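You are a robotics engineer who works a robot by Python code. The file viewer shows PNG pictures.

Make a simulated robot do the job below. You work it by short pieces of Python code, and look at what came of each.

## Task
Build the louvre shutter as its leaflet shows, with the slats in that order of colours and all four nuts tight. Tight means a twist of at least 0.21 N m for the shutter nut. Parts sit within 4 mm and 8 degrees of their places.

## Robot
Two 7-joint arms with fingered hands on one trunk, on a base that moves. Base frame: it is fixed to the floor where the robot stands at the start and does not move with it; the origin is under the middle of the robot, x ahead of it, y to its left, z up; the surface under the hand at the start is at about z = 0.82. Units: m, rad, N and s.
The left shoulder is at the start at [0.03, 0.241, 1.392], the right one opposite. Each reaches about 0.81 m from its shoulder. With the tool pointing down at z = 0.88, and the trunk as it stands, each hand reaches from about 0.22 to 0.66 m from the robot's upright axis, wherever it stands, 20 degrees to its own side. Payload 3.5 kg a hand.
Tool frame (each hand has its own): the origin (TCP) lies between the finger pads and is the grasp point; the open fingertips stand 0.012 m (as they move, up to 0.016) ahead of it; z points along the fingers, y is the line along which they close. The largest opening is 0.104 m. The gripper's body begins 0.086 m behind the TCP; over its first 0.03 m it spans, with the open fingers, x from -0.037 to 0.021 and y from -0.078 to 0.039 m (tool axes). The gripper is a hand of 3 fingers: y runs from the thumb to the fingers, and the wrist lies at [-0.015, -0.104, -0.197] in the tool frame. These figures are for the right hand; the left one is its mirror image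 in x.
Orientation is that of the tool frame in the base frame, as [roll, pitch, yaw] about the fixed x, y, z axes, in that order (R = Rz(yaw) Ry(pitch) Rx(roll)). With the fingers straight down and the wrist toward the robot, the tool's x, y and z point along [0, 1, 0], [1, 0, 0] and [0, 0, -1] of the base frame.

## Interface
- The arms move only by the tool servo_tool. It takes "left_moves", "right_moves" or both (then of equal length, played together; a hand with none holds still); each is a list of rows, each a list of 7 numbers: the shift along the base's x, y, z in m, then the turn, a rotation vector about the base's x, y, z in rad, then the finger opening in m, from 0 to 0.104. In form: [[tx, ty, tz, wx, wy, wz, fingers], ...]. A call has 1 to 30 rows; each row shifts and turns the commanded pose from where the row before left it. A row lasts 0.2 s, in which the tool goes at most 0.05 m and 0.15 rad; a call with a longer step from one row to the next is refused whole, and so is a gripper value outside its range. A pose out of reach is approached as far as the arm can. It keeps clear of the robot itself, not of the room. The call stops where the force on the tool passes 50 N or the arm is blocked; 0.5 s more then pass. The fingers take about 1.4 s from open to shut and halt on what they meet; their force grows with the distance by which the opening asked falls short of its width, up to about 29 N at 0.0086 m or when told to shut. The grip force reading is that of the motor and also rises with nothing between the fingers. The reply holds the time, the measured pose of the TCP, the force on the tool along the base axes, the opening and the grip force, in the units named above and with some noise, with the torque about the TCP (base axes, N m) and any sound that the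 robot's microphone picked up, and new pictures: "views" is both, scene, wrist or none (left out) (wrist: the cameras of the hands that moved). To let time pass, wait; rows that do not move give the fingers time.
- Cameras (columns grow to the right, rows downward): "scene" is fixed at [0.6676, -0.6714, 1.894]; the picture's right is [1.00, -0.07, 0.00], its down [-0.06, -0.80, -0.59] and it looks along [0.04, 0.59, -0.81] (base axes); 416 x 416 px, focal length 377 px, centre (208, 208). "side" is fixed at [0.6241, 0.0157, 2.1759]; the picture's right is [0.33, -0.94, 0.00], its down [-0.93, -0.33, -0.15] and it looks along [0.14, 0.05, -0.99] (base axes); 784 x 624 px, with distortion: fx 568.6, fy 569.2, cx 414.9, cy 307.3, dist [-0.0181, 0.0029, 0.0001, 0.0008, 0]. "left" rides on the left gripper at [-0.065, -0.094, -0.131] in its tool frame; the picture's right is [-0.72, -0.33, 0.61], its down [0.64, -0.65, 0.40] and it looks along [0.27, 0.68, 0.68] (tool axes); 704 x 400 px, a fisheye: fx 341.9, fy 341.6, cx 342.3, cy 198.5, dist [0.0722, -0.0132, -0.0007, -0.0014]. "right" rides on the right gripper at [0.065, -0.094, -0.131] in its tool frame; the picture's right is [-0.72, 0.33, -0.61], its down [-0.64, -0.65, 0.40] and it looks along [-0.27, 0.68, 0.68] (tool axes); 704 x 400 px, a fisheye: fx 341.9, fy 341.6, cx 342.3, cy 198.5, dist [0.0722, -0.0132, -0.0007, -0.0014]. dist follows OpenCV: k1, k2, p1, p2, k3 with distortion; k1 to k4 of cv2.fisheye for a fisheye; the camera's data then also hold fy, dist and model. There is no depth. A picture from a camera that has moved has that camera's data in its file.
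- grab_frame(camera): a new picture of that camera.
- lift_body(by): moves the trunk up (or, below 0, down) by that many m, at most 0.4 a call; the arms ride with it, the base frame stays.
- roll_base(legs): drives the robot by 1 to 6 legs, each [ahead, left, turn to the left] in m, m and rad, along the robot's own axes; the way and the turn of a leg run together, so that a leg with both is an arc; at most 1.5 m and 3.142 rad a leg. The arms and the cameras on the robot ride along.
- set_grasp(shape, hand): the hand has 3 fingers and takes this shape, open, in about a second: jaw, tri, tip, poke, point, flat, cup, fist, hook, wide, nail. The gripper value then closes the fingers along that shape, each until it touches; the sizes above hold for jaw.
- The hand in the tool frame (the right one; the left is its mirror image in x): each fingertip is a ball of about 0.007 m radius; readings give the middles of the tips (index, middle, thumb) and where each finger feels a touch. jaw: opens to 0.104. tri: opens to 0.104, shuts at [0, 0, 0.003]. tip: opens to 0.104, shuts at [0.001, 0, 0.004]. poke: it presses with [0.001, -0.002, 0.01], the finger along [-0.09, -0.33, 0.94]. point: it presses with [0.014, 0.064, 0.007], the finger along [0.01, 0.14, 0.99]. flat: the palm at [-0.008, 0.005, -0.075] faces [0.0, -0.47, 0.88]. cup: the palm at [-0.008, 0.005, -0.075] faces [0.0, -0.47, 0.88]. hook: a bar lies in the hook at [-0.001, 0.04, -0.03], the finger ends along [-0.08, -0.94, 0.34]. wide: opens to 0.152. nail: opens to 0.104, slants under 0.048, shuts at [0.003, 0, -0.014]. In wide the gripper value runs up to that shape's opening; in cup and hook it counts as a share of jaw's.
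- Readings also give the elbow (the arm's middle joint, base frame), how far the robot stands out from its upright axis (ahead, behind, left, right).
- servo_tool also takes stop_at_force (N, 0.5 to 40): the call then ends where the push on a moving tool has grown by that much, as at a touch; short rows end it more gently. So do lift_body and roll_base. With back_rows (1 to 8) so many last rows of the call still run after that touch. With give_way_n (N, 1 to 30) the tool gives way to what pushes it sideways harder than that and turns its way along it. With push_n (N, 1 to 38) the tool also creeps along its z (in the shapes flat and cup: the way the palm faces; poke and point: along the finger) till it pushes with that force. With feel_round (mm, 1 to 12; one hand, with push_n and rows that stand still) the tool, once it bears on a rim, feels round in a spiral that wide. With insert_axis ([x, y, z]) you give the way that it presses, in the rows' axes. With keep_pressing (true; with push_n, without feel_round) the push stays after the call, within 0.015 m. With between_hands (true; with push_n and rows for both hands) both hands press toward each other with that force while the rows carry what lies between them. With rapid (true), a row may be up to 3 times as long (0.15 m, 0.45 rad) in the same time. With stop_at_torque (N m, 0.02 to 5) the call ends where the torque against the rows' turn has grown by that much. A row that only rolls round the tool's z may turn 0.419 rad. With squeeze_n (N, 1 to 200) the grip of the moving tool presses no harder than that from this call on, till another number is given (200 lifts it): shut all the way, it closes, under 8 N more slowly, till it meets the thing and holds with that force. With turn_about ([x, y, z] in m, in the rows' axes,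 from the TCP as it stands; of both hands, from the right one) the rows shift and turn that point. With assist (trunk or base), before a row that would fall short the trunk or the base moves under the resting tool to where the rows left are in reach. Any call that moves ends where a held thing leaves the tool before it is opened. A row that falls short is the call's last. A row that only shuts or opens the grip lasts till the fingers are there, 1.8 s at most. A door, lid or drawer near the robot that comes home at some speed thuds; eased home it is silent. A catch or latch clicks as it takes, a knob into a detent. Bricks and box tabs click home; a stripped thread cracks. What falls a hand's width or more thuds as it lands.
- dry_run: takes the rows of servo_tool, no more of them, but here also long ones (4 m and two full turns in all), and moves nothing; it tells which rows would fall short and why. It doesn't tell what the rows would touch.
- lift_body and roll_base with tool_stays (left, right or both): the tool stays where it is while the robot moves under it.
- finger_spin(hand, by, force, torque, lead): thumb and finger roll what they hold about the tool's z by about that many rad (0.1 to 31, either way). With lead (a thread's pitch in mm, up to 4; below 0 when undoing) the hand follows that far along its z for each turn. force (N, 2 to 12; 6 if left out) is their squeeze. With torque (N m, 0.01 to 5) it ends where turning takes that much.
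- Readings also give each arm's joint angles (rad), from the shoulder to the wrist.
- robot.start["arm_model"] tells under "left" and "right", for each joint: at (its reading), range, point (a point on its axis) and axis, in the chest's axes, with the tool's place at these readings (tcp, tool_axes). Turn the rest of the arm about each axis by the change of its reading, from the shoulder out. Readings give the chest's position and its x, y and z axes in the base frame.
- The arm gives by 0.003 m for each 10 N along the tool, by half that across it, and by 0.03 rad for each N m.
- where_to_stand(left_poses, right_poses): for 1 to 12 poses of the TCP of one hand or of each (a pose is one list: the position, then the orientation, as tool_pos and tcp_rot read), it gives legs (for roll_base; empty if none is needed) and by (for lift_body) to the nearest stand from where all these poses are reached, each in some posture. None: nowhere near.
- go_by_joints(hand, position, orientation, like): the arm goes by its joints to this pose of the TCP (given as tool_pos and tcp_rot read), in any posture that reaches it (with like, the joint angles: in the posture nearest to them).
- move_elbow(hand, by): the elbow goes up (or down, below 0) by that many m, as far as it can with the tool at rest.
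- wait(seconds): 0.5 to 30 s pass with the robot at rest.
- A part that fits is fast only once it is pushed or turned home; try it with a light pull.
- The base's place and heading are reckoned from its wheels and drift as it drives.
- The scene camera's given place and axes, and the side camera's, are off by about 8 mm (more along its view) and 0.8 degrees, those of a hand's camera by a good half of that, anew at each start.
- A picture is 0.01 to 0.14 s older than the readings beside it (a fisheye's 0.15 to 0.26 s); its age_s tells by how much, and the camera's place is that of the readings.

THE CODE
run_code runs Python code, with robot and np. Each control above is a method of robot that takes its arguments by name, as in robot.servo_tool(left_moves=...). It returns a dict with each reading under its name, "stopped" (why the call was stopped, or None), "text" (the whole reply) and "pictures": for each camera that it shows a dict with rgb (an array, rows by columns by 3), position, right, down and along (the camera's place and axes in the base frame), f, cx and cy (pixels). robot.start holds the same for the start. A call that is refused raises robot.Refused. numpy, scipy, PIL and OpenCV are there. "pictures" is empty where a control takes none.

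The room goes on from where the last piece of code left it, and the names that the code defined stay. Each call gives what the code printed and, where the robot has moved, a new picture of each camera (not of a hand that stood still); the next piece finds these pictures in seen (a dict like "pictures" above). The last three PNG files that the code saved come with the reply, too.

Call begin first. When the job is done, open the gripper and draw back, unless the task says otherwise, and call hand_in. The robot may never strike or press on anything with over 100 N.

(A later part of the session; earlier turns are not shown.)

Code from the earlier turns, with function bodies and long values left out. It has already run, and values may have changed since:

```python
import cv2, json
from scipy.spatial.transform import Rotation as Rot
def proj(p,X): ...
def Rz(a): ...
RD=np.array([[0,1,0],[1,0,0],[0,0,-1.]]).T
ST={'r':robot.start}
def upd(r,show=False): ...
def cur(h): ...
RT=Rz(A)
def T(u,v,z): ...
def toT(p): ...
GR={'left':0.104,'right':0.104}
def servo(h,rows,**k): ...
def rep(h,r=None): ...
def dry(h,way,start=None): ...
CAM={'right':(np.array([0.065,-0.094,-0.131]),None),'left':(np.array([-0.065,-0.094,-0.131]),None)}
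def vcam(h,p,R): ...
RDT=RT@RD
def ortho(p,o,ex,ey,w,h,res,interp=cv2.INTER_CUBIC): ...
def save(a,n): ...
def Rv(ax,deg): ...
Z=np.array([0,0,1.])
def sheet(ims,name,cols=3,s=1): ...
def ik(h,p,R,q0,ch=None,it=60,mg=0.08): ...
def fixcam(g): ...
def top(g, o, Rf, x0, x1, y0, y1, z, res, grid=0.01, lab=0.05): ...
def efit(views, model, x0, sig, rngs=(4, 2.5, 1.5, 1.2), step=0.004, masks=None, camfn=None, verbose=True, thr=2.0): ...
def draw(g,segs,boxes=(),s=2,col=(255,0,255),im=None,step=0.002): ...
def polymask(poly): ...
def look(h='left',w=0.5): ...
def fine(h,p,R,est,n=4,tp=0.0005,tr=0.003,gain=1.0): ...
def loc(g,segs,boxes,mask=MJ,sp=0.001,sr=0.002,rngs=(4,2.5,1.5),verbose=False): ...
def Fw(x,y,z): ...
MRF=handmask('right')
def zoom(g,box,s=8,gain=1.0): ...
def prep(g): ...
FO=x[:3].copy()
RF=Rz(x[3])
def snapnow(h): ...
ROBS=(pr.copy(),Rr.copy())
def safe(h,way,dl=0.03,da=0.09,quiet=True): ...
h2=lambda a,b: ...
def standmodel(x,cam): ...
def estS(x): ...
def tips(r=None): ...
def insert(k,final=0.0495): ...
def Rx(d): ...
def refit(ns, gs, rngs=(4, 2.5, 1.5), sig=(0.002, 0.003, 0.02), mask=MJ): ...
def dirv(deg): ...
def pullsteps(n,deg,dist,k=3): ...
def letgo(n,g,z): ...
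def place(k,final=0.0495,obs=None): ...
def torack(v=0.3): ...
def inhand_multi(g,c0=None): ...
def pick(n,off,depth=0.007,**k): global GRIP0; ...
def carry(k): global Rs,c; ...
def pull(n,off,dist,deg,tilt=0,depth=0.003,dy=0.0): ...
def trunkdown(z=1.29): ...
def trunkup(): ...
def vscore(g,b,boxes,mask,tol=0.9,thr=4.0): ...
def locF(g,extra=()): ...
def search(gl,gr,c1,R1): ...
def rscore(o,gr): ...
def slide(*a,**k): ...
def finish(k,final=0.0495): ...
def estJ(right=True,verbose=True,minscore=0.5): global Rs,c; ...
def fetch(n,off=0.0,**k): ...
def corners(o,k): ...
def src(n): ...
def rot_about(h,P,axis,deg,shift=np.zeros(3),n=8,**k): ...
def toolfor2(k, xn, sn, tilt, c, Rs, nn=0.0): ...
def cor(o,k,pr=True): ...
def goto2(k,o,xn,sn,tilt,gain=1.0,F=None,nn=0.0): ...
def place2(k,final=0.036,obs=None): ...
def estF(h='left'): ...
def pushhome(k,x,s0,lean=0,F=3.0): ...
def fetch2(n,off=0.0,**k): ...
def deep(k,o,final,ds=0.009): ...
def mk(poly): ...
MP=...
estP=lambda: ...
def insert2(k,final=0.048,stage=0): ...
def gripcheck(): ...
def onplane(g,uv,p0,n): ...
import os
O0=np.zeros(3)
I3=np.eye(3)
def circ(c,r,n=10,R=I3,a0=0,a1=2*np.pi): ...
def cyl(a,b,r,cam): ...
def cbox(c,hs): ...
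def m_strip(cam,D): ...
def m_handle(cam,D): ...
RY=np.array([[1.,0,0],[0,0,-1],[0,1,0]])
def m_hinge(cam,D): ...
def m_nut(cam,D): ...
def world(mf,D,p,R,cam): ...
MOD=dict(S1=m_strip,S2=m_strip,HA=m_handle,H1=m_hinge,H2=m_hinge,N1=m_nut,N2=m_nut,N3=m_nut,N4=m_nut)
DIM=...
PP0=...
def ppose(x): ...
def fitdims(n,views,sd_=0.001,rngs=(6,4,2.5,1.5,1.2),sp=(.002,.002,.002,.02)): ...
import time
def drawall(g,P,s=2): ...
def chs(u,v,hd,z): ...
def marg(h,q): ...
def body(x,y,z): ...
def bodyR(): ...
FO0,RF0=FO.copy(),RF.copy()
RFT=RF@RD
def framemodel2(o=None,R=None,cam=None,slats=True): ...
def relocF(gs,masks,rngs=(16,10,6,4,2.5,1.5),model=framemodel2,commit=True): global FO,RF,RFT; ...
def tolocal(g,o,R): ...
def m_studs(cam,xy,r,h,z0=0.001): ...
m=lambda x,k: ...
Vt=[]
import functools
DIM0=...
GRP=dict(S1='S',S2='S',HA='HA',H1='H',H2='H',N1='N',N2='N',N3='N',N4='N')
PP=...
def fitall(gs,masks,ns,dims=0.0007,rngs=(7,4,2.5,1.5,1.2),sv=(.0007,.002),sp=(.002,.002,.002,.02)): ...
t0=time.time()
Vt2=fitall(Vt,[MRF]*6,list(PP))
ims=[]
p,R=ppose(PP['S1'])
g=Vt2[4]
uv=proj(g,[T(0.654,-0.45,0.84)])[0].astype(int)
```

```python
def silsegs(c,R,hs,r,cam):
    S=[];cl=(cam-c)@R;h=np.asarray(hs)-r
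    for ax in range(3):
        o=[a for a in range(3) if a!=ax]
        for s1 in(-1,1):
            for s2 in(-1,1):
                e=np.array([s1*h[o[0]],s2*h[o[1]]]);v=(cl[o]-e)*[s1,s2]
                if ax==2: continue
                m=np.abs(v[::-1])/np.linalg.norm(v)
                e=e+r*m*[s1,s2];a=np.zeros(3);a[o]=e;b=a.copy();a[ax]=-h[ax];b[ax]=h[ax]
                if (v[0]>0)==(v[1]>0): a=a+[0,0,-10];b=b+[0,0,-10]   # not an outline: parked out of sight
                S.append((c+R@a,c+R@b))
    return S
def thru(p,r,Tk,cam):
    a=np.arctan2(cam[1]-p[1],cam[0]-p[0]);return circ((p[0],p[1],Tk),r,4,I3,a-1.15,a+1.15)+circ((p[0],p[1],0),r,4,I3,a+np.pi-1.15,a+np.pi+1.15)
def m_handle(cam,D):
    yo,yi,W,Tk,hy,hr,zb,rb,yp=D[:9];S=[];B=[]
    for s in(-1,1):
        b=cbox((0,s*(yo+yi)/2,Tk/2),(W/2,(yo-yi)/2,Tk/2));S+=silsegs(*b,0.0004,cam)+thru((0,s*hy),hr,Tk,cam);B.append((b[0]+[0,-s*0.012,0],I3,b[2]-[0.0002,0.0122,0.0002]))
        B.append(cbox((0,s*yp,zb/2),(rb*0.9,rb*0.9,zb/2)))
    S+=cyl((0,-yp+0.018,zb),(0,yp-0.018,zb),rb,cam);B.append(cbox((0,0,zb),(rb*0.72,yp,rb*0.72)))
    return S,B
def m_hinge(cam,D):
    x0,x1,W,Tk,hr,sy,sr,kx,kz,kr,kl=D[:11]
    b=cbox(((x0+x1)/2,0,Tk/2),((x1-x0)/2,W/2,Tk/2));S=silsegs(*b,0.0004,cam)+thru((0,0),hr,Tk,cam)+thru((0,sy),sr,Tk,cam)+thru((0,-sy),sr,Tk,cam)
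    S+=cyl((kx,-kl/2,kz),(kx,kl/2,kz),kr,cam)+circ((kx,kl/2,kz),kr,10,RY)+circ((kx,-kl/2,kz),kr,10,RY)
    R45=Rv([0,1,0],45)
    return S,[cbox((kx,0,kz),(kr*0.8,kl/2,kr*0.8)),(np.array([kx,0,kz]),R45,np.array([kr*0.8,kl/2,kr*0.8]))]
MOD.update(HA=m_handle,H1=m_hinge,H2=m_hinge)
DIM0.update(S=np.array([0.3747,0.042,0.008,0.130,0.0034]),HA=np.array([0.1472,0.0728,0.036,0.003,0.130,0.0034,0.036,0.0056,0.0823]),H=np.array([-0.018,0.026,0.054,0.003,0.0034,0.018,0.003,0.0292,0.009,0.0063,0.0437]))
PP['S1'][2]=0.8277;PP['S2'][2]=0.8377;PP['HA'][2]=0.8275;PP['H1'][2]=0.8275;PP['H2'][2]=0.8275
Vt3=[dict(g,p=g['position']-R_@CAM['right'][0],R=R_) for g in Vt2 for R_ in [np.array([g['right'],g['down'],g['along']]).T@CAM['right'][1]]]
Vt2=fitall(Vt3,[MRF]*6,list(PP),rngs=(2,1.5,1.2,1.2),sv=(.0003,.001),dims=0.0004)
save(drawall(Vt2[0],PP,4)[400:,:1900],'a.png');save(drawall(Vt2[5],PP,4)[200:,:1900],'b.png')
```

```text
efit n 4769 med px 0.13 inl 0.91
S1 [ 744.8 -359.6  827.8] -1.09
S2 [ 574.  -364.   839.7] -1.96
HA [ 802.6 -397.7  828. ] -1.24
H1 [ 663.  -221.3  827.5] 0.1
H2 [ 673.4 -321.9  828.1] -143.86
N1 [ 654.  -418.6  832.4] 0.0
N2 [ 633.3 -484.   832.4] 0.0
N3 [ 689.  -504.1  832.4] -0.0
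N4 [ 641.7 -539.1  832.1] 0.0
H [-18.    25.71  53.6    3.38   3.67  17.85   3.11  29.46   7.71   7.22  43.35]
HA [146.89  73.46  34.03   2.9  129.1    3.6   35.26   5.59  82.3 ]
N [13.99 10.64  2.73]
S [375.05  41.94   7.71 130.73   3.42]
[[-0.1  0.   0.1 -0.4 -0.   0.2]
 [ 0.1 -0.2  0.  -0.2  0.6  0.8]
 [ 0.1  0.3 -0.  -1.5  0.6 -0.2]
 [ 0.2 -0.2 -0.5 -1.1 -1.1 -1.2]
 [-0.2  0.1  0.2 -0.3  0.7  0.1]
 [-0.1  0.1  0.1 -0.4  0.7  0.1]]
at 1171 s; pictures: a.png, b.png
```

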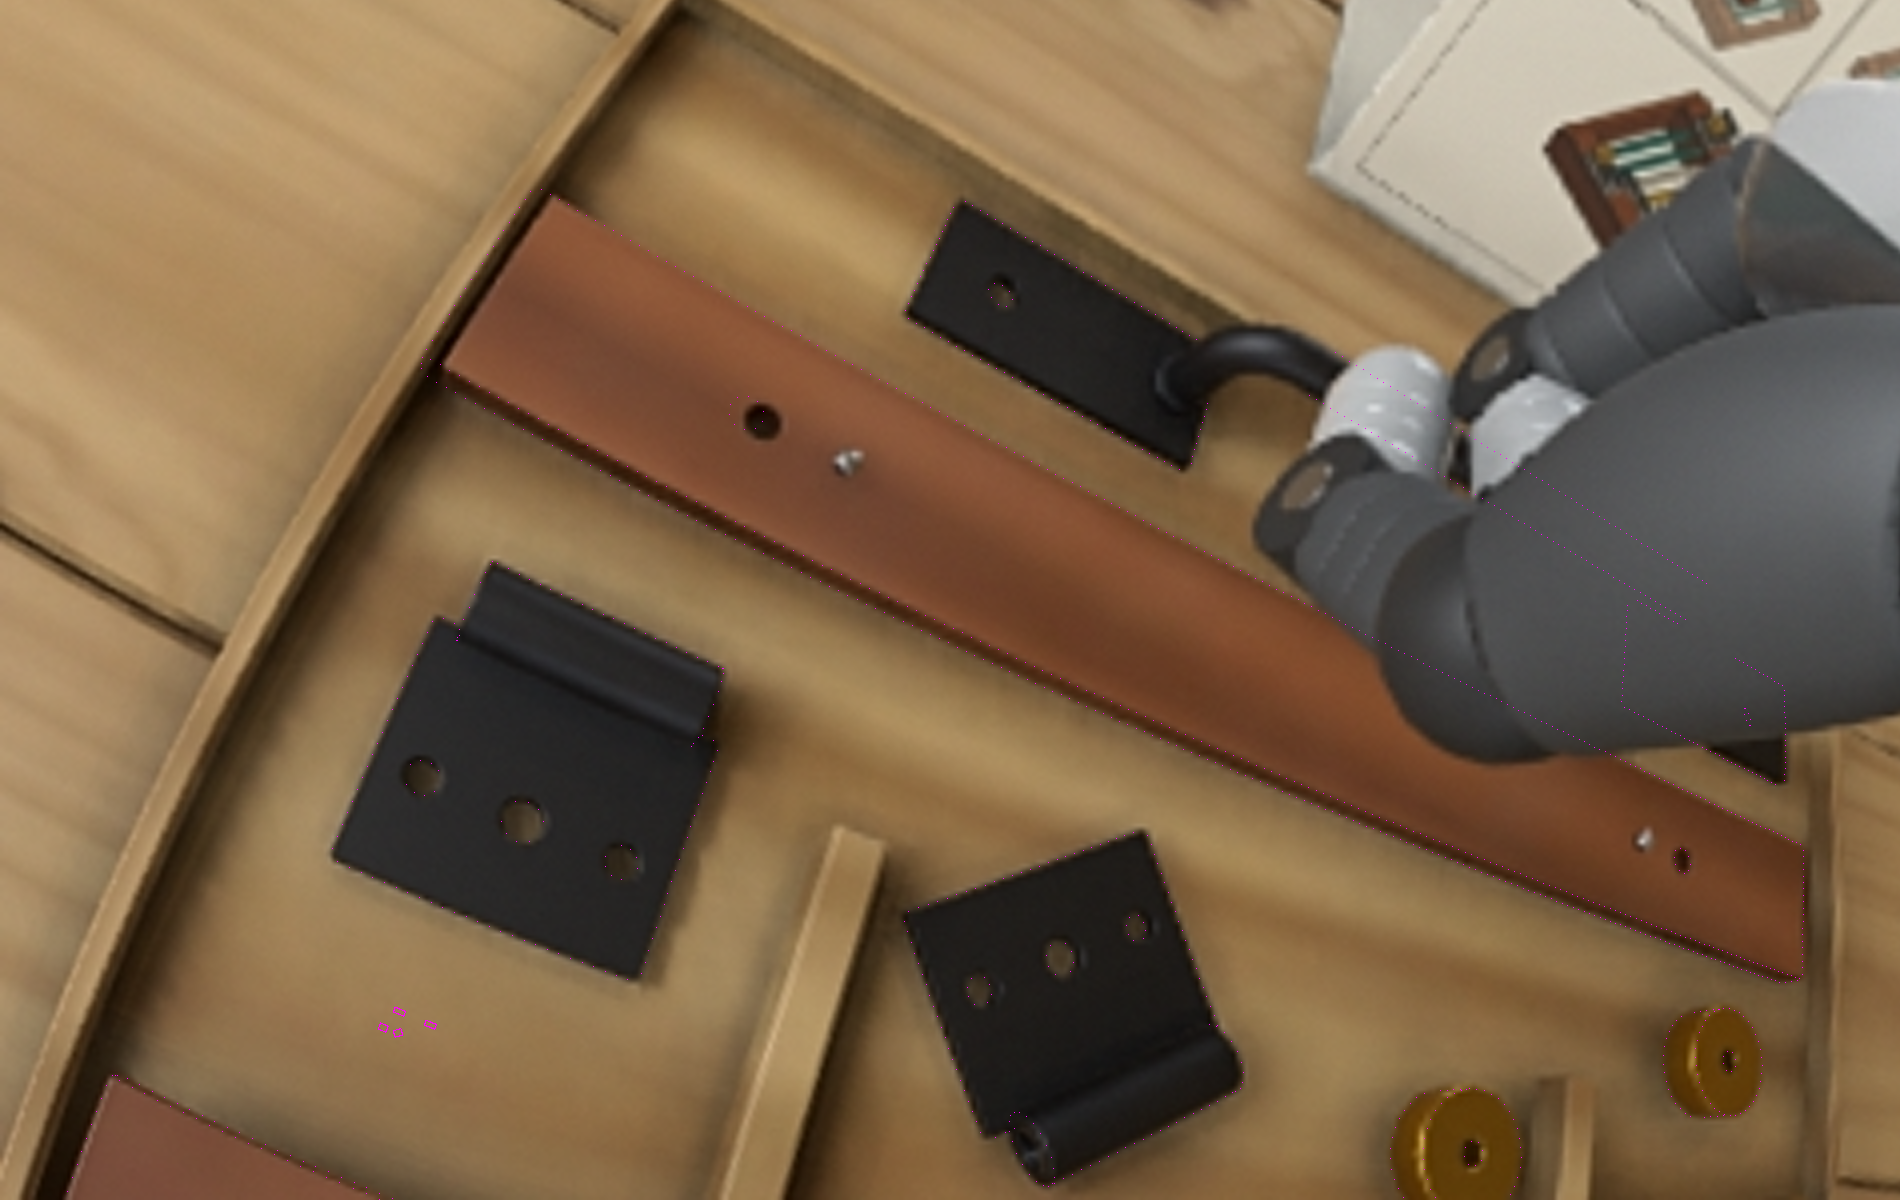

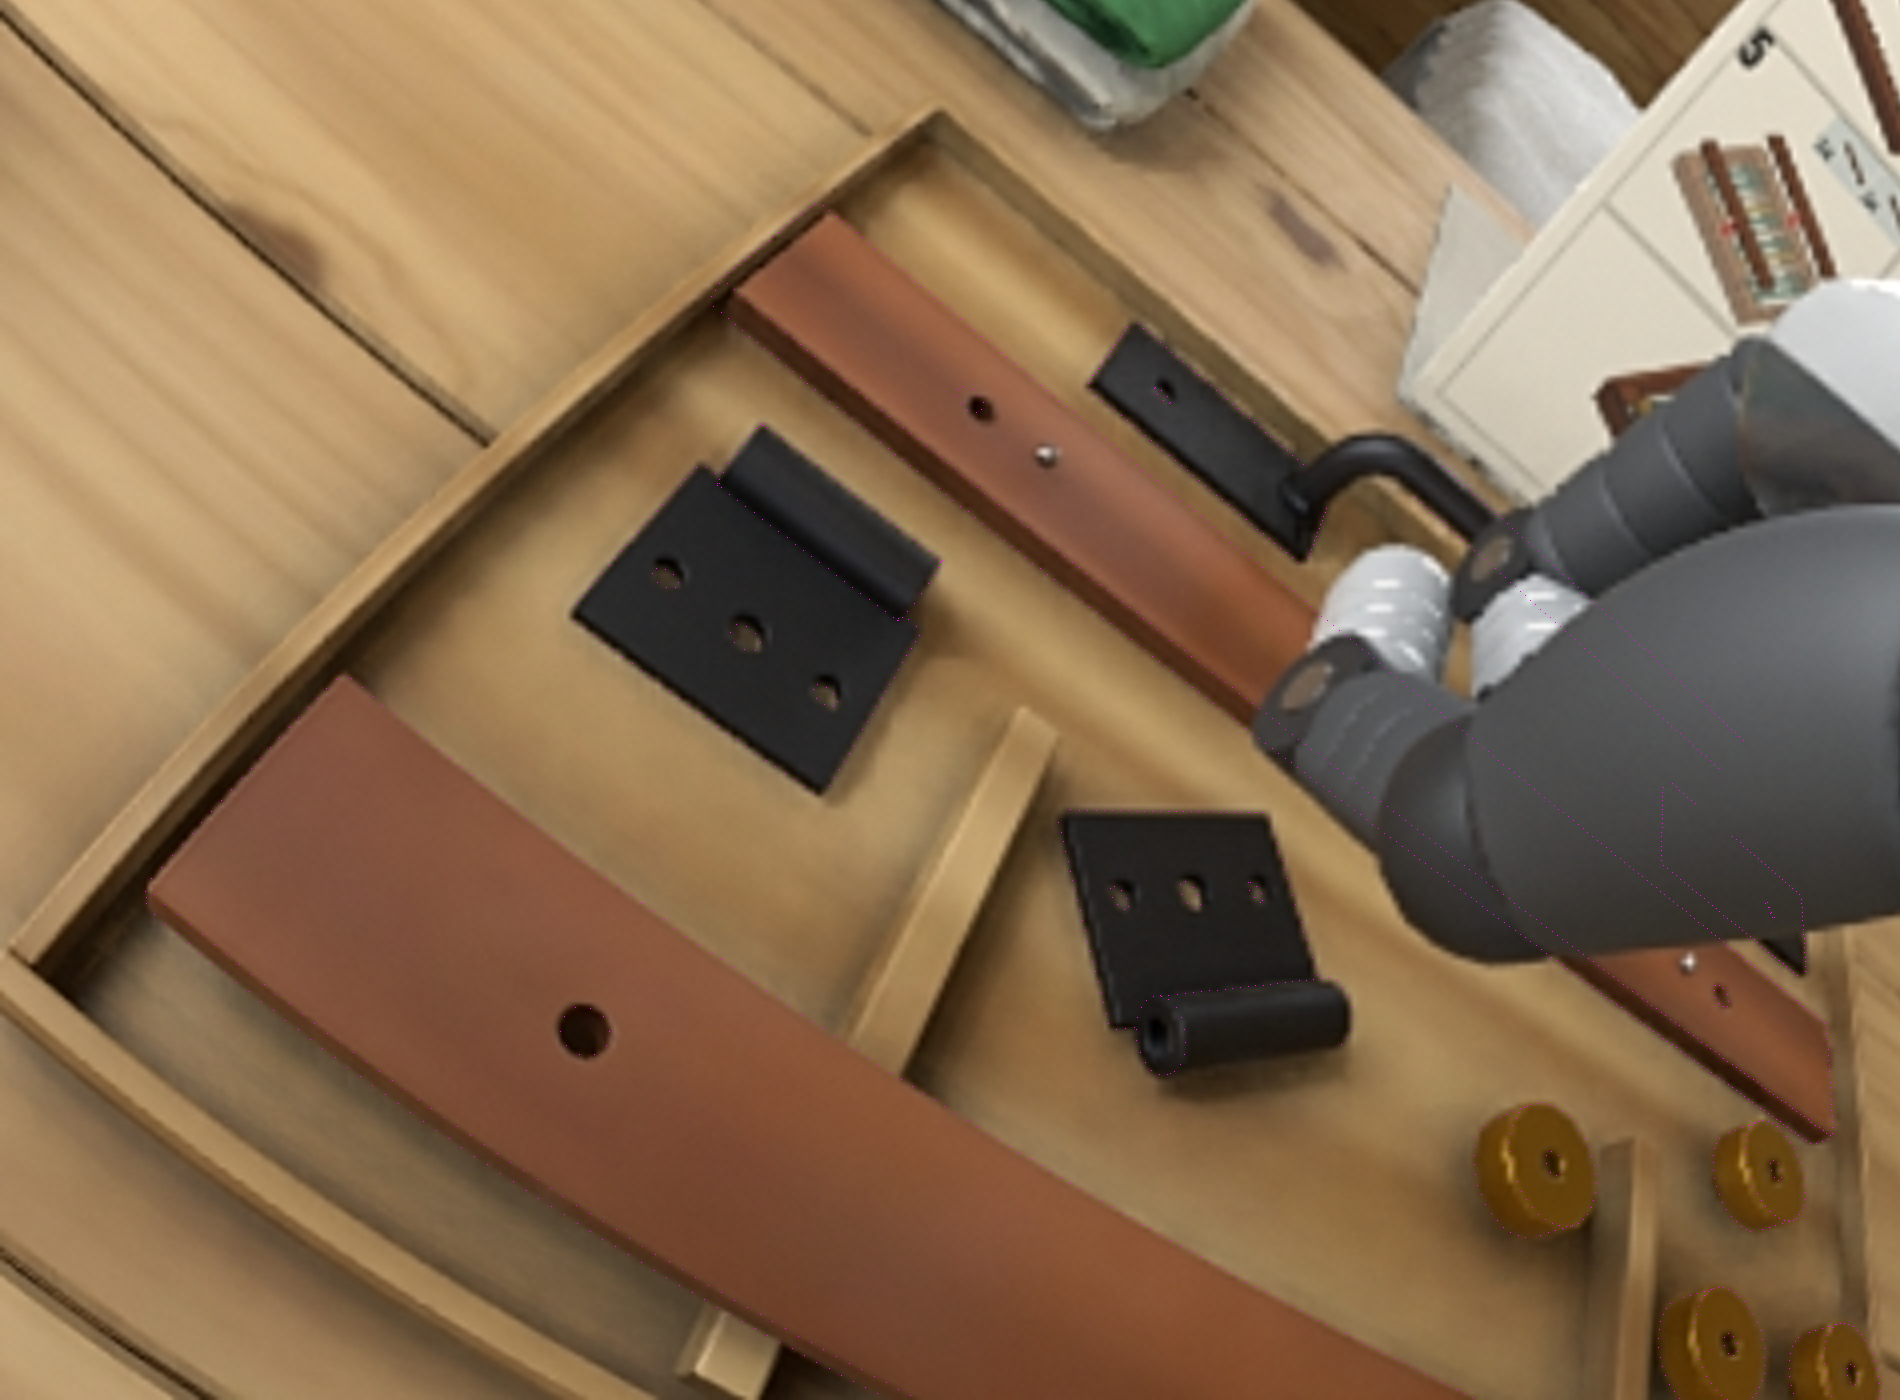

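```python
def m_wrap(f):
    def g(cam,D):
        S,B=f(cam,D);return S,B+[cbox((0,0,-10),(1,1,1))]
    return g
MOD.update(HA=m_wrap(m_handle),H1=m_wrap(m_hinge),H2=m_wrap(m_hinge))
DIM0['S'][2]=0.0079;DIM0['S'][3]=0.1303;DIM0['HA'][4]=0.1295
for n in GRP: DIM[n]=DIM0[GRP[n]]
pl=RF0.T@(ROBS[0]-FO0);Rl=RF0.T@ROBS[1];print(pl,pl+Rl@CAM['right'][0],Rl.round(2))
My=np.diag([1,-1,1.]);Mx=np.diag([-1,1,1.])
RLO=My@Rl@Mx
def lobs(x,y,z=0.07,yaw=0): return Fw(x,y,z),RF@Rv(Z,yaw)@RLO
rep('left');p,R=cur('left')
for a in ((0.02,0.25,0.075,0),(0.04,0.25,0.075,15),(0.06,0.27,0.075,15),(0.08,0.30,0.075,0)):
    P,RR=lobs(*a);t=dry('left',[((p+P)/2+[0,0,0.05],RR),(P,RR)]);g=vcam('left',P,RR)
    print(a,t[:100].split('\n')[0],RF.T@(g['position']-FO),proj(g,np.array([Fw(0.1036,0.13,0.026),Fw(0.1036,-0.13,0.026),Fw(-0.1036,0.13,0.026),Fw(0.104,0,0.03)])).round().tolist())
```

```text
[-0.0163 -0.0465  0.0699] [-0.17   -0.1     0.1399] [[-0.56  0.76  0.32]
 [ 0.77  0.34  0.55]
 [ 0.31  0.55 -0.77]]
left T [0.4546 0.6029 0.9814] rpy [2.97  0.005 2.207] F [-0.6 -0.4 -0.1] w 0.0118 ff 0.0 q [-1.164, 1.979, 0.522, 2.279, 0.106, -0.888, 1.857]
(0.02, 0.25, 0.075, 0) left hand would fall short: row 3, 4, 5, 6, 7, 8 (row 3: joint 1, 7 at its end (1 is at the shoulder [-0.1331  0.302   0.1508] [[429.0, 221.0], [550.0, 119.0], [685.0, 244.0], [502.0, 157.0]]
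(0.04, 0.25, 0.075, 15) left hand would fall short: row 3, 4, 5, 6, 7, 8 (row 3: joint 1, 7 at its end (1 is at the shoulder [-0.1213  0.2606  0.1508] [[482.0, 218.0], [637.0, 105.0], [766.0, 313.0], [577.0, 147.0]]
(0.06, 0.27, 0.075, 15) left hand would fall short: row 3, 4, 5, 6, 7, 8 (row 3: joint 1, 7 at its end (1 is at the shoulder [-0.1013  0.2806  0.1508] [[516.0, 210.0], [658.0, 99.0], [813.0, 294.0], [604.0, 139.0]]
(0.08, 0.3, 0.075, 0) left hand would fall short: row 3, 4, 5, 6, 7, 8 (row 3: joint 1, 7 at its end (1 is at the shoulder [-0.0731  0.352   0.1508] [[512.0, 195.0], [601.0, 101.0], [786.0, 197.0], [568.0, 134.0]]
at 1171 s; pictures: scene, side
```

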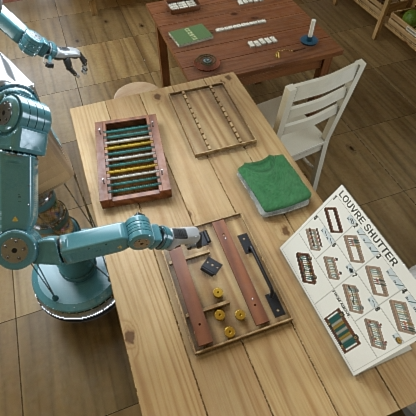

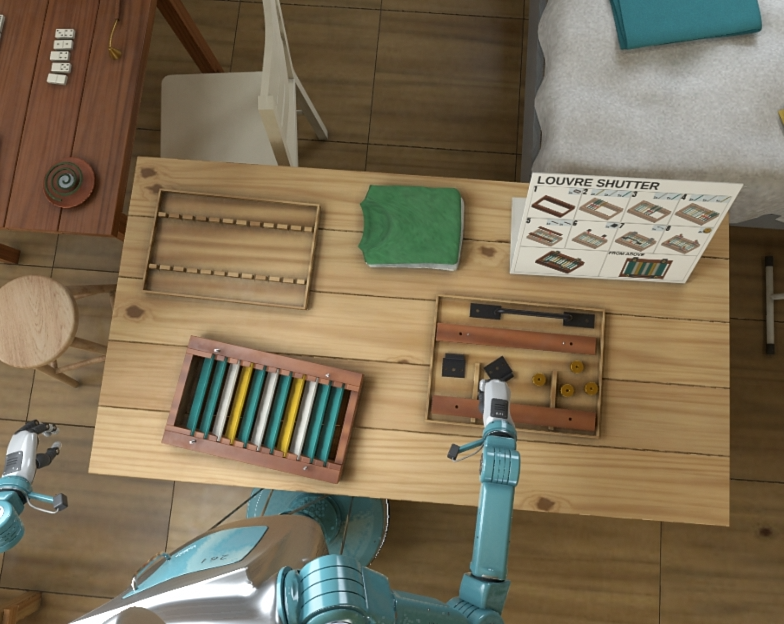

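```python
rng_=np.random.default_rng(0)
def postures(h,p,R,n=14,ch=None):
    out=[]
    for i in range(n):
        q0=np.array([rng_.uniform(-0.5,1.2),rng_.uniform(-0.1,1.0),rng_.uniform(-1.2,1.2),rng_.uniform(0.6,2.2),rng_.uniform(-2.2,2.2),rng_.uniform(-1.5,0.5),rng_.uniform(-2,2)])
        q,e,pts=ik(h,p,R,q0,ch,mg=0.15)
        if e<0.001: out.append((marg(h,q),q,pts))
    return sorted(out,key=lambda r:-r[0])
for a in ((0.02,0.25,0.075,0),(0.06,0.30,0.075,0),(0.06,0.27,0.075,15)):
    P,RR=lobs(*a);print(a)
    for m_,q,pts in postures('left',P,RR)[:5]: print('  %.2f'%m_,q.round(2),'elbow',toT(pts[3]).round(2),'wrist',toT(pts[5]).round(2))
```

```text
(0.02, 0.25, 0.075, 0)
  1.12 [ 0.91  0.72 -1.32  1.23 -0.41  0.68  1.62] elbow [0.24 0.64 1.15] wrist [0.49 0.63 1.03]
  0.97 [ 0.61  0.57 -0.71  1.23 -1.05  0.89  1.94] elbow [0.22 0.6  1.09] wrist [0.49 0.63 1.03]
  0.84 [ 0.51  0.44 -0.44  1.23 -1.32  1.04  2.02] elbow [0.22 0.57 1.07] wrist [0.49 0.63 1.03]
  0.72 [ 0.47  0.32 -0.23  1.23  1.63 -1.17 -1.1 ] elbow [0.22 0.54 1.06] wrist [0.49 0.63 1.03]
  0.72 [ 0.46  0.32 -0.22  1.23  1.62 -1.18 -1.1 ] elbow [0.22 0.54 1.06] wrist [0.49 0.63 1.03]
(0.06, 0.3, 0.075, 0)
  0.72 [ 0.79  0.38 -0.55  0.76  1.98 -1.14 -1.34] elbow [0.29 0.57 1.11] wrist [0.54 0.67 1.03]
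  0.72 [ 0.92  0.49 -1.02  0.76 -0.69  1.01  1.68] elbow [0.29 0.6  1.14] wrist [0.54 0.67 1.03]
  0.72 [ 1.05  0.53 -1.41  0.76 -0.29  0.95  1.54] elbow [0.3  0.61 1.16] wrist [0.54 0.67 1.03]
  0.60 [ 0.74  0.19 -0.03  0.76  1.47 -1.35 -1.31] elbow [0.3  0.53 1.1 ] wrist [0.54 0.67 1.03]
  0.59 [ 0.74  0.19 -0.03  0.76  1.47 -1.35 -1.31] elbow [0.3  0.53 1.1 ] wrist [0.54 0.67 1.03]
(0.06, 0.27, 0.075, 15)
  1.09 [ 0.84  0.69 -1.22  1.28 -0.46  0.4   1.71] elbow [0.23 0.63 1.14] wrist [0.49 0.6  1.03]
  0.88 [ 0.59  0.55 -0.72  1.28  1.99 -0.6  -1.04] elbow [0.22 0.59 1.09] wrist [0.49 0.6  1.03]
  0.84 [ 0.5   0.44 -0.49  1.28  1.75 -0.73 -0.97] elbow [0.22 0.57 1.07] wrist [0.49 0.6  1.03]
  0.77 [ 1.17  0.71 -1.79  1.28  0.53  0.41  1.01] elbow [0.27 0.65 1.19] wrist [0.49 0.6  1.03]
  0.74 [ 0.46  0.34 -0.32  1.28  1.59 -0.85 -0.95] elbow [0.22 0.54 1.05] wrist [0.49 0.6  1.03]
at 1171 s; pictures: none, as the robot has not moved
```

```python
p,R=cur('left');safe('left',[(p+[0,0,0.09],R)])
upd(robot.set_grasp(shape='fist',hand='left'));GR['left']=0.104
def gojoints(h,p,R,like):
    r=upd(robot.go_by_joints(hand=h,position=[float(v) for v in p],orientation=[float(v) for v in Rot.from_matrix(R).as_euler('xyz')],like=[float(v) for v in like]));rep(h);return r
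P,RR=lobs(0.02,0.30,0.20)
gojoints('left',P,RR,[0.8,0.7,-0.8,1.4,-0.9,0.8,1.8])
safe('left',[lobs(0.04,0.28,0.075)]);rep('left');print(ST['r']['left_elbow'],ST['r']['left_fingertips'])
```

```text
left T [0.6073 0.5041 1.0681] rpy [2.522 0.317 1.056] F [-0.1 -0.1  0.1] w 0.0 ff 0.0 q [0.953, 0.843, -1.007, 1.398, -0.775, 0.833, 2.103]
left T [0.6225 0.477  0.9411] rpy [2.52  0.316 1.056] F [-0.   0.7 -0.1] w 0.0 ff 0.0 q [0.808, 0.586, -0.988, 1.025, -0.74, 0.885, 1.759]
[0.0846, 0.6558, 1.1256] [[-0.0066, -0.0055, -0.0575], [0.0101, -0.007, -0.0582], [-0.0197, 0.0185, -0.0195]]
at 1178 s; pictures: scene, left, side
```

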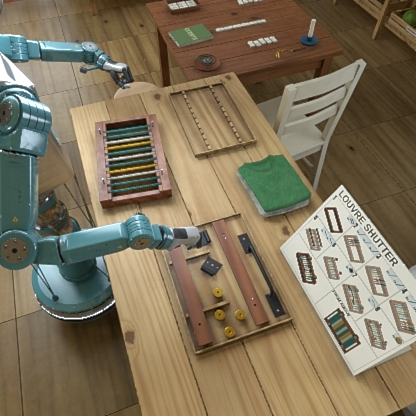

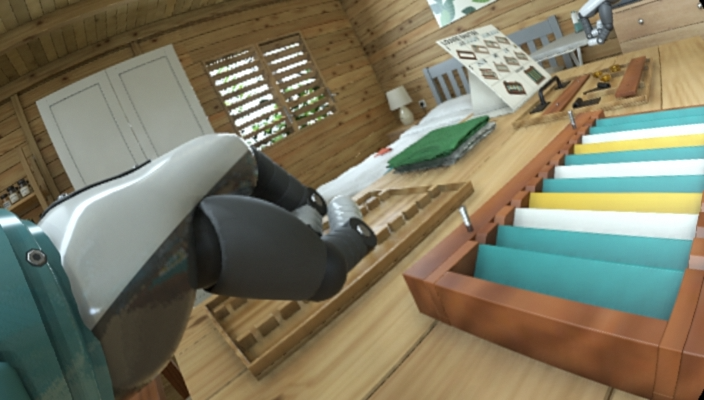

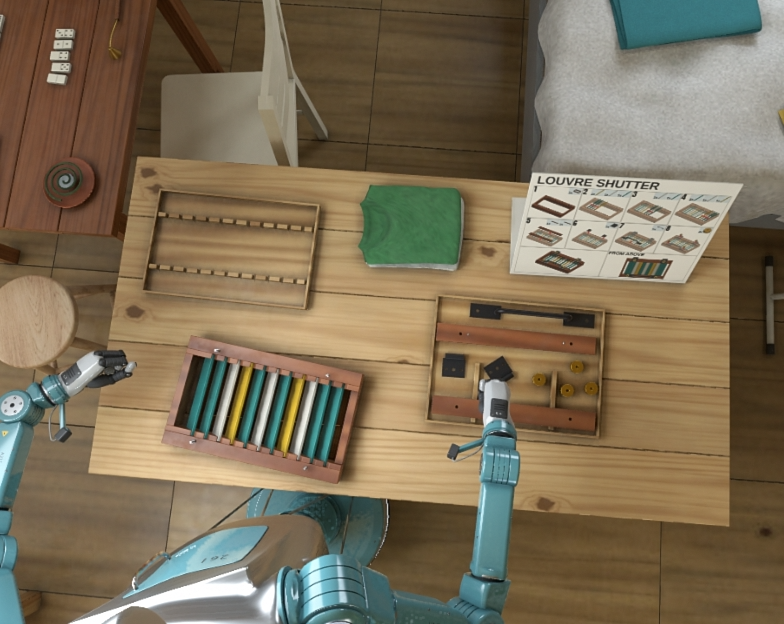

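```python
MLF=polymask([(386,235),(358,192),(262,140),(230,128),(190,135),(120,162),(30,208),(0,200),(0,400),(150,400),(195,310),(215,303),(335,305),(358,275)])
safe('right',[(T(0.66,-0.15,0.98),Rv(Z,-10)@RDT),(Fw(0.06,-0.05,0.10),RFT),(Fw(0.0,0.09,0.07),RFT)])
ims=[];ims2=[];PROF={}
for sh in ('jaw','tip','nail'):
    upd(robot.set_grasp(shape=sh,hand='right'));servo('right',[[0,0,0,0,0,0,0.05]]);g=look('left');p,R=cur('right');print(sh,ST['r']['right_fingertips'],ST['r']['right_gripper_width'])
    im=ortho(g,p+R@np.array([0,0.09,-0.11]),-R[:,1],R[:,2],0.18,0.135,0.0004).copy()
    for y in range(-80,90,10): cv2.line(im,(int((90-y)*2.5),0),(int((90-y)*2.5),340),(0,0,255) if y%50 else (255,0,0),1)
    for z in range(-100,30,10): cv2.line(im,(0,int((z+110)*2.5)),(450,int((z+110)*2.5)),(0,0,255) if z%50 else (255,0,0),1)
    ims.append(im);PROF[sh]=(g,fixcam(snapnow('right')));ims2.append(PROF[sh][1]['rgb'])
sheet(ims,'a.png',3,1.2);sheet(ims2,'b.png',2,1)
```

```text
move right err 0.0047 0.011 right T [0.5955 0.1496 0.9717] rpy [ 3.138 -0.003  1.677] F [-0.3  0.1 -0.7] w 0.0002 ff 0.2 q [0.192, 0.19, -0.567, 2.253, -0.37, -1.934, 0.932]
jaw [[0.006, 0.0322, 0.0033], [-0.0108, 0.0324, 0.0044], [0.0005, -0.032, 0.003]] 0.0486
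tip [[0.0001, 0.0318, 0.0039], [-0.009, -0.0029, -0.0472], [-0.0004, -0.0336, 0.0028]] 0.0494
nail [[0.001, 0.0326, -0.0132], [-0.009, -0.0042, -0.0473], [0.0018, -0.0326, -0.0128]] 0.0495
at 1194 s; pictures: scene, right, side, a.png, b.png
```

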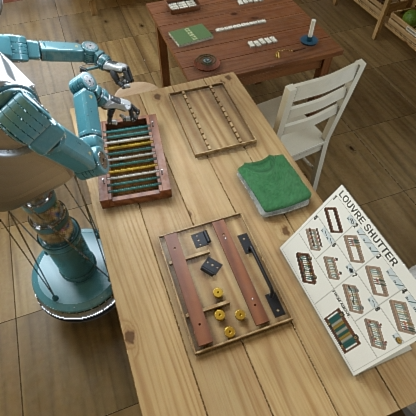

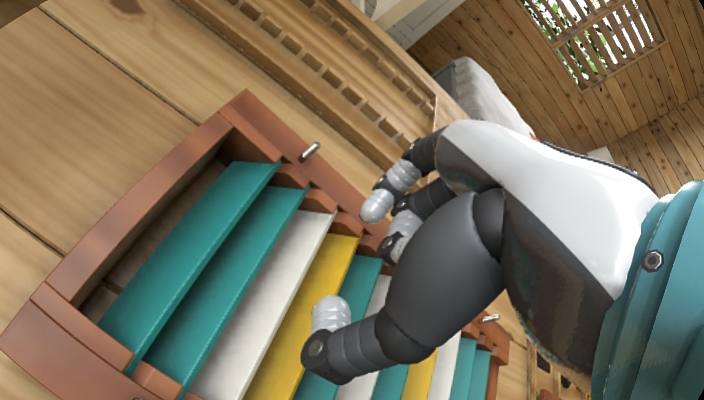

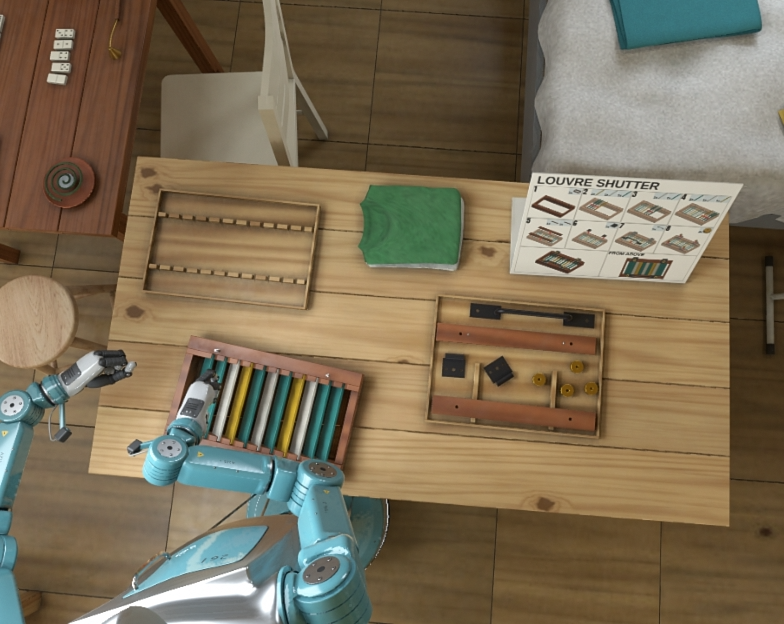

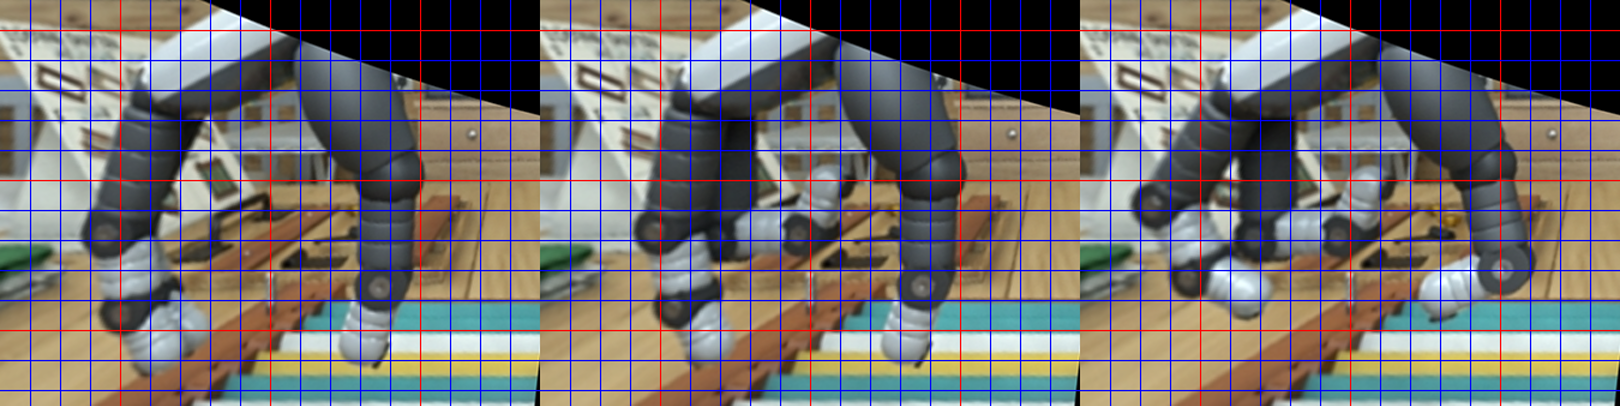

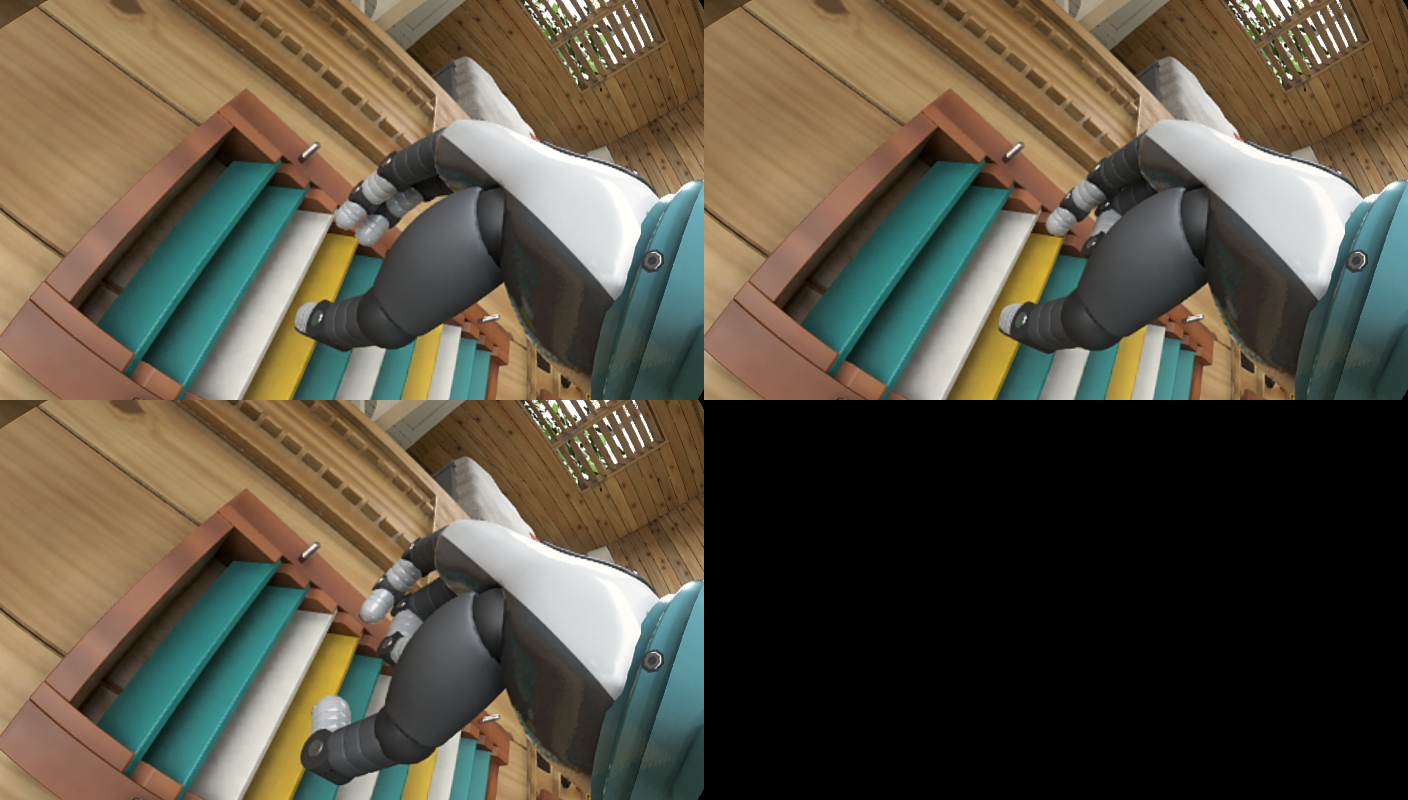

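```python
def mirror(m):
    o=np.zeros_like(m);o[:,:685]=m[:,:685][:,::-1];o[:,685:]=o[:,684:685];o=cv2.erode(o,np.ones((5,5),np.uint8));o[:4]=0;o[-4:]=0;o[:,:4]=0;o[:,-4:]=0;return o
MRP=mirror(MP)
MRJ=polymask([(288,318),(305,295),(335,295),(365,283),(380,258),(352,245),(328,225),(335,198),(360,175),(385,150),(440,122),(462,113),(500,120),(570,143),(660,188),(704,172),(704,400),(583,400),(580,375),(525,335),(500,290),(440,328),(405,352),(340,357),(298,340)])
def traymodel(cam,skip=()):
    S=[];B=[]
    for n in PP:
        if n in skip: continue
        a,b=world(MOD[n],DIM[n],*ppose(PP[n]),cam);S.append(a);B+=b
    return np.concatenate(S),B
def estT(mask,skip=(),**k):
    g=look('right');return loc(g,*traymodel(g['position'],skip),mask=mask,**k)
safe('right',[(Fw(0.06,-0.05,0.10),RFT),(T(0.66,-0.15,0.98),Rv(Z,-10)@RDT)])
upd(robot.set_grasp(shape='point',hand='right'));upd(robot.wait(seconds=0.5));ft=np.array(ST['r']['right_fingertips'][0]);print(ST['r']['right_fingertips'])
p1,R1=ppose(PP['S1']);Rt=R1@RD
Pb=lambda x,z:np.r_[(p1+R1[:,0]*x)[:2],z]-Rt@ft
safe('right',[(Pb(0.032,0.93),Rt),(Pb(0.032,0.89),Rt)]);rep('right')
g=fine('right',Pb(0.032,0.88),Rt,lambda:estT(MRP),n=2,tp=0.0008,tr=0.008)
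save(draw(g,*traymodel(g['position'])),'a.png')
```

```text
[[0.0127, 0.063, -0.0002], [-0.0106, -0.007, -0.0568], [0.0179, 0.0311, -0.0273]]
right T [ 0.7122 -0.3705  0.8914] rpy [-3.139  0.007  1.82 ] F [0.2 0.4 1.1] w 0.0 ff 0.1 q [-0.504, 1.026, 0.492, 1.237, 1.328, -0.67, -0.26]
  fine 0 [  1.86  -1.26 -11.5 ] [ 7.5 -2.5 -7.2] dx [-0.  -0.6  0.3 -0.4 -0.4  0.7]
  fine 1 [-0.31  1.12  2.03] [-1.2 -0.5  1.5] dx [ 0.9 -0.3 -0.1  1.1  0.8  1. ]
  fine 2 [0.33 0.06 0.68] [-1.1 -0.7  1.4] dx [ 0.3 -0.4 -0.5  1.   0.5  0.2]
at 1206 s; pictures: scene, right, side, a.png
```

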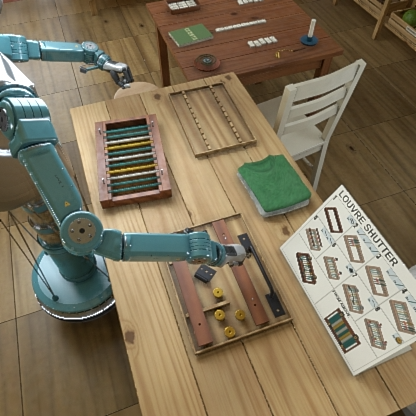

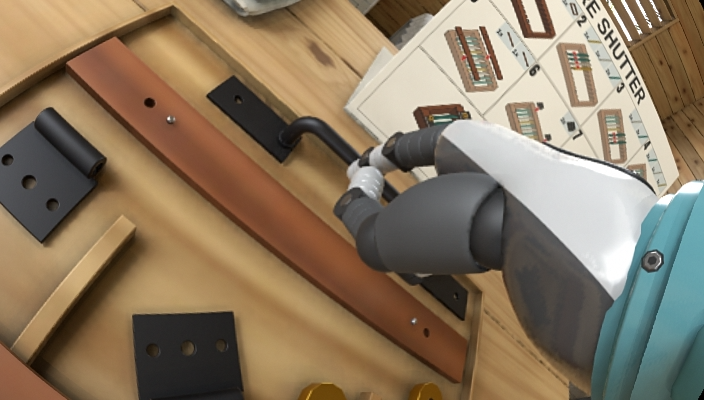

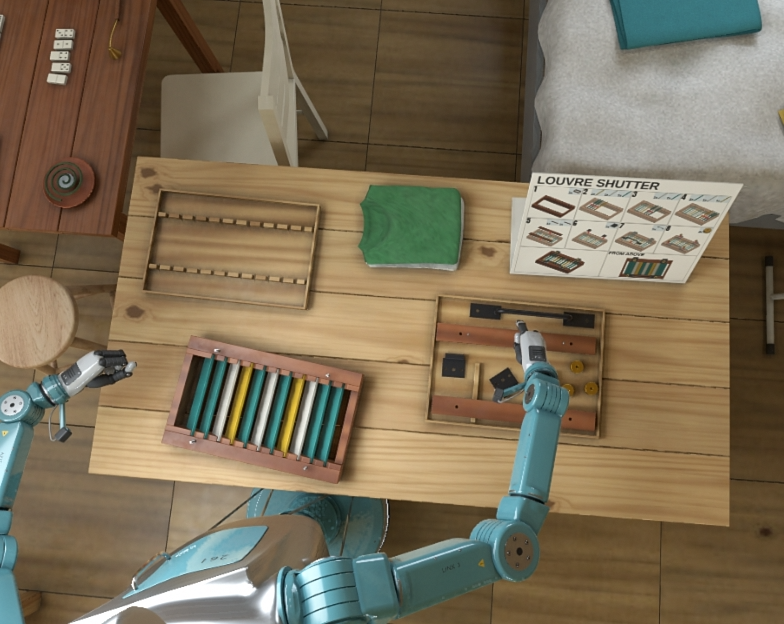

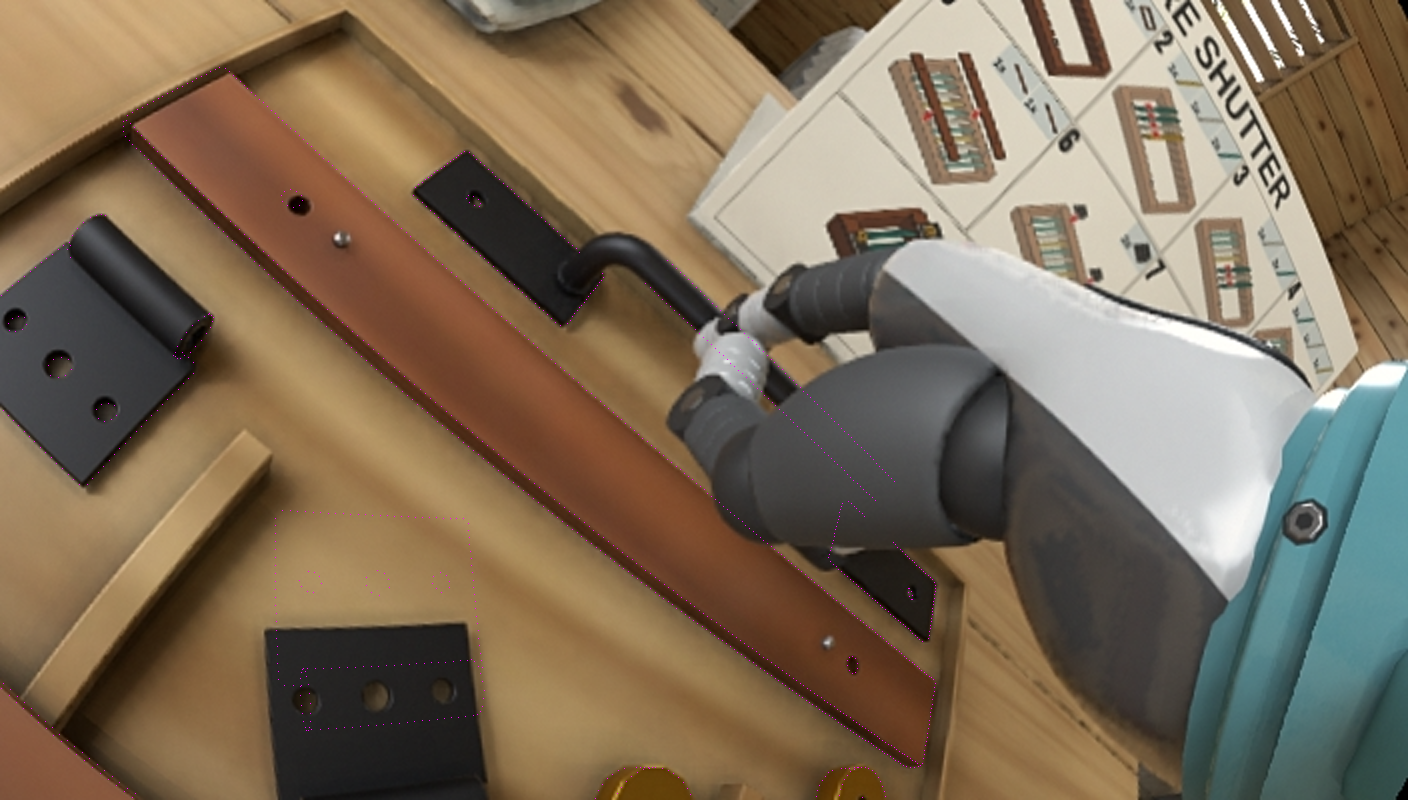

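```python
print(ST['r']['text'][-700:]);print(os.listdir('pics')[-10:],len(os.listdir('pics')))
_upd=upd
SOUNDS=[]
def upd(r,show=False):
    for k_ in r:
        if 'sound' in k_ or 'hear' in k_: print('SOUND',k_,r[k_]);SOUNDS.append((r.get('t'),r[k_]))
    return _upd(r,show)
sheet([top(Vt2[0],O0,RT,0.58,0.78,-0.45,-0.2,0.831,0.0004),top(g,O0,RT,0.58,0.78,-0.45,-0.2,0.831,0.0004)],'a.png',2)
```

```text
, 0.879]
right_tcp_rot: [-3.141, 0.001, 1.811]
right_force: [0.3, 0.7, 0.7]
right_mean force: [-0.2, 0.23, -0.25]
right_moment: [0.01, -0.01, 0.0]
right_gripper_width: 0.0
right_finger_force: 0.0
right_shape: point
right_fingertips: [[0.0127, 0.063, -0.0002], [-0.0106, -0.007, -0.0568], [0.017, 0.0308, -0.0265]]
right_joint angles: [-0.447, 1.012, 0.447, 1.183, 1.344, -0.654, -0.298]
right_elbow: [0.4258, -0.2002, 1.166]
trunk travel left (down, up): [-0.404, 0.35]
robot x, y, heading: [0.1262, 0.2089, 0.641]
stands out: [0.568, 0.24, 0.459, 0.736]
chest position: [0.1456, 0.2187, 1.3113]
chest axes: [[0.8005, 0.5964, -0.059], [-0.5974, 0.8019, 0.0], [0.0473, 0.0352, 0.9983]]
stops so far: 1
['279_left.json', '1867_right.json', '1607_left.json', '1060_left.json', '017_right.png', '1492_left.json', '1979_right.png', '1897_scene.json', '238_right.png', '671_scene.png'] 2118
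at 1206 s; pictures: a.png
```

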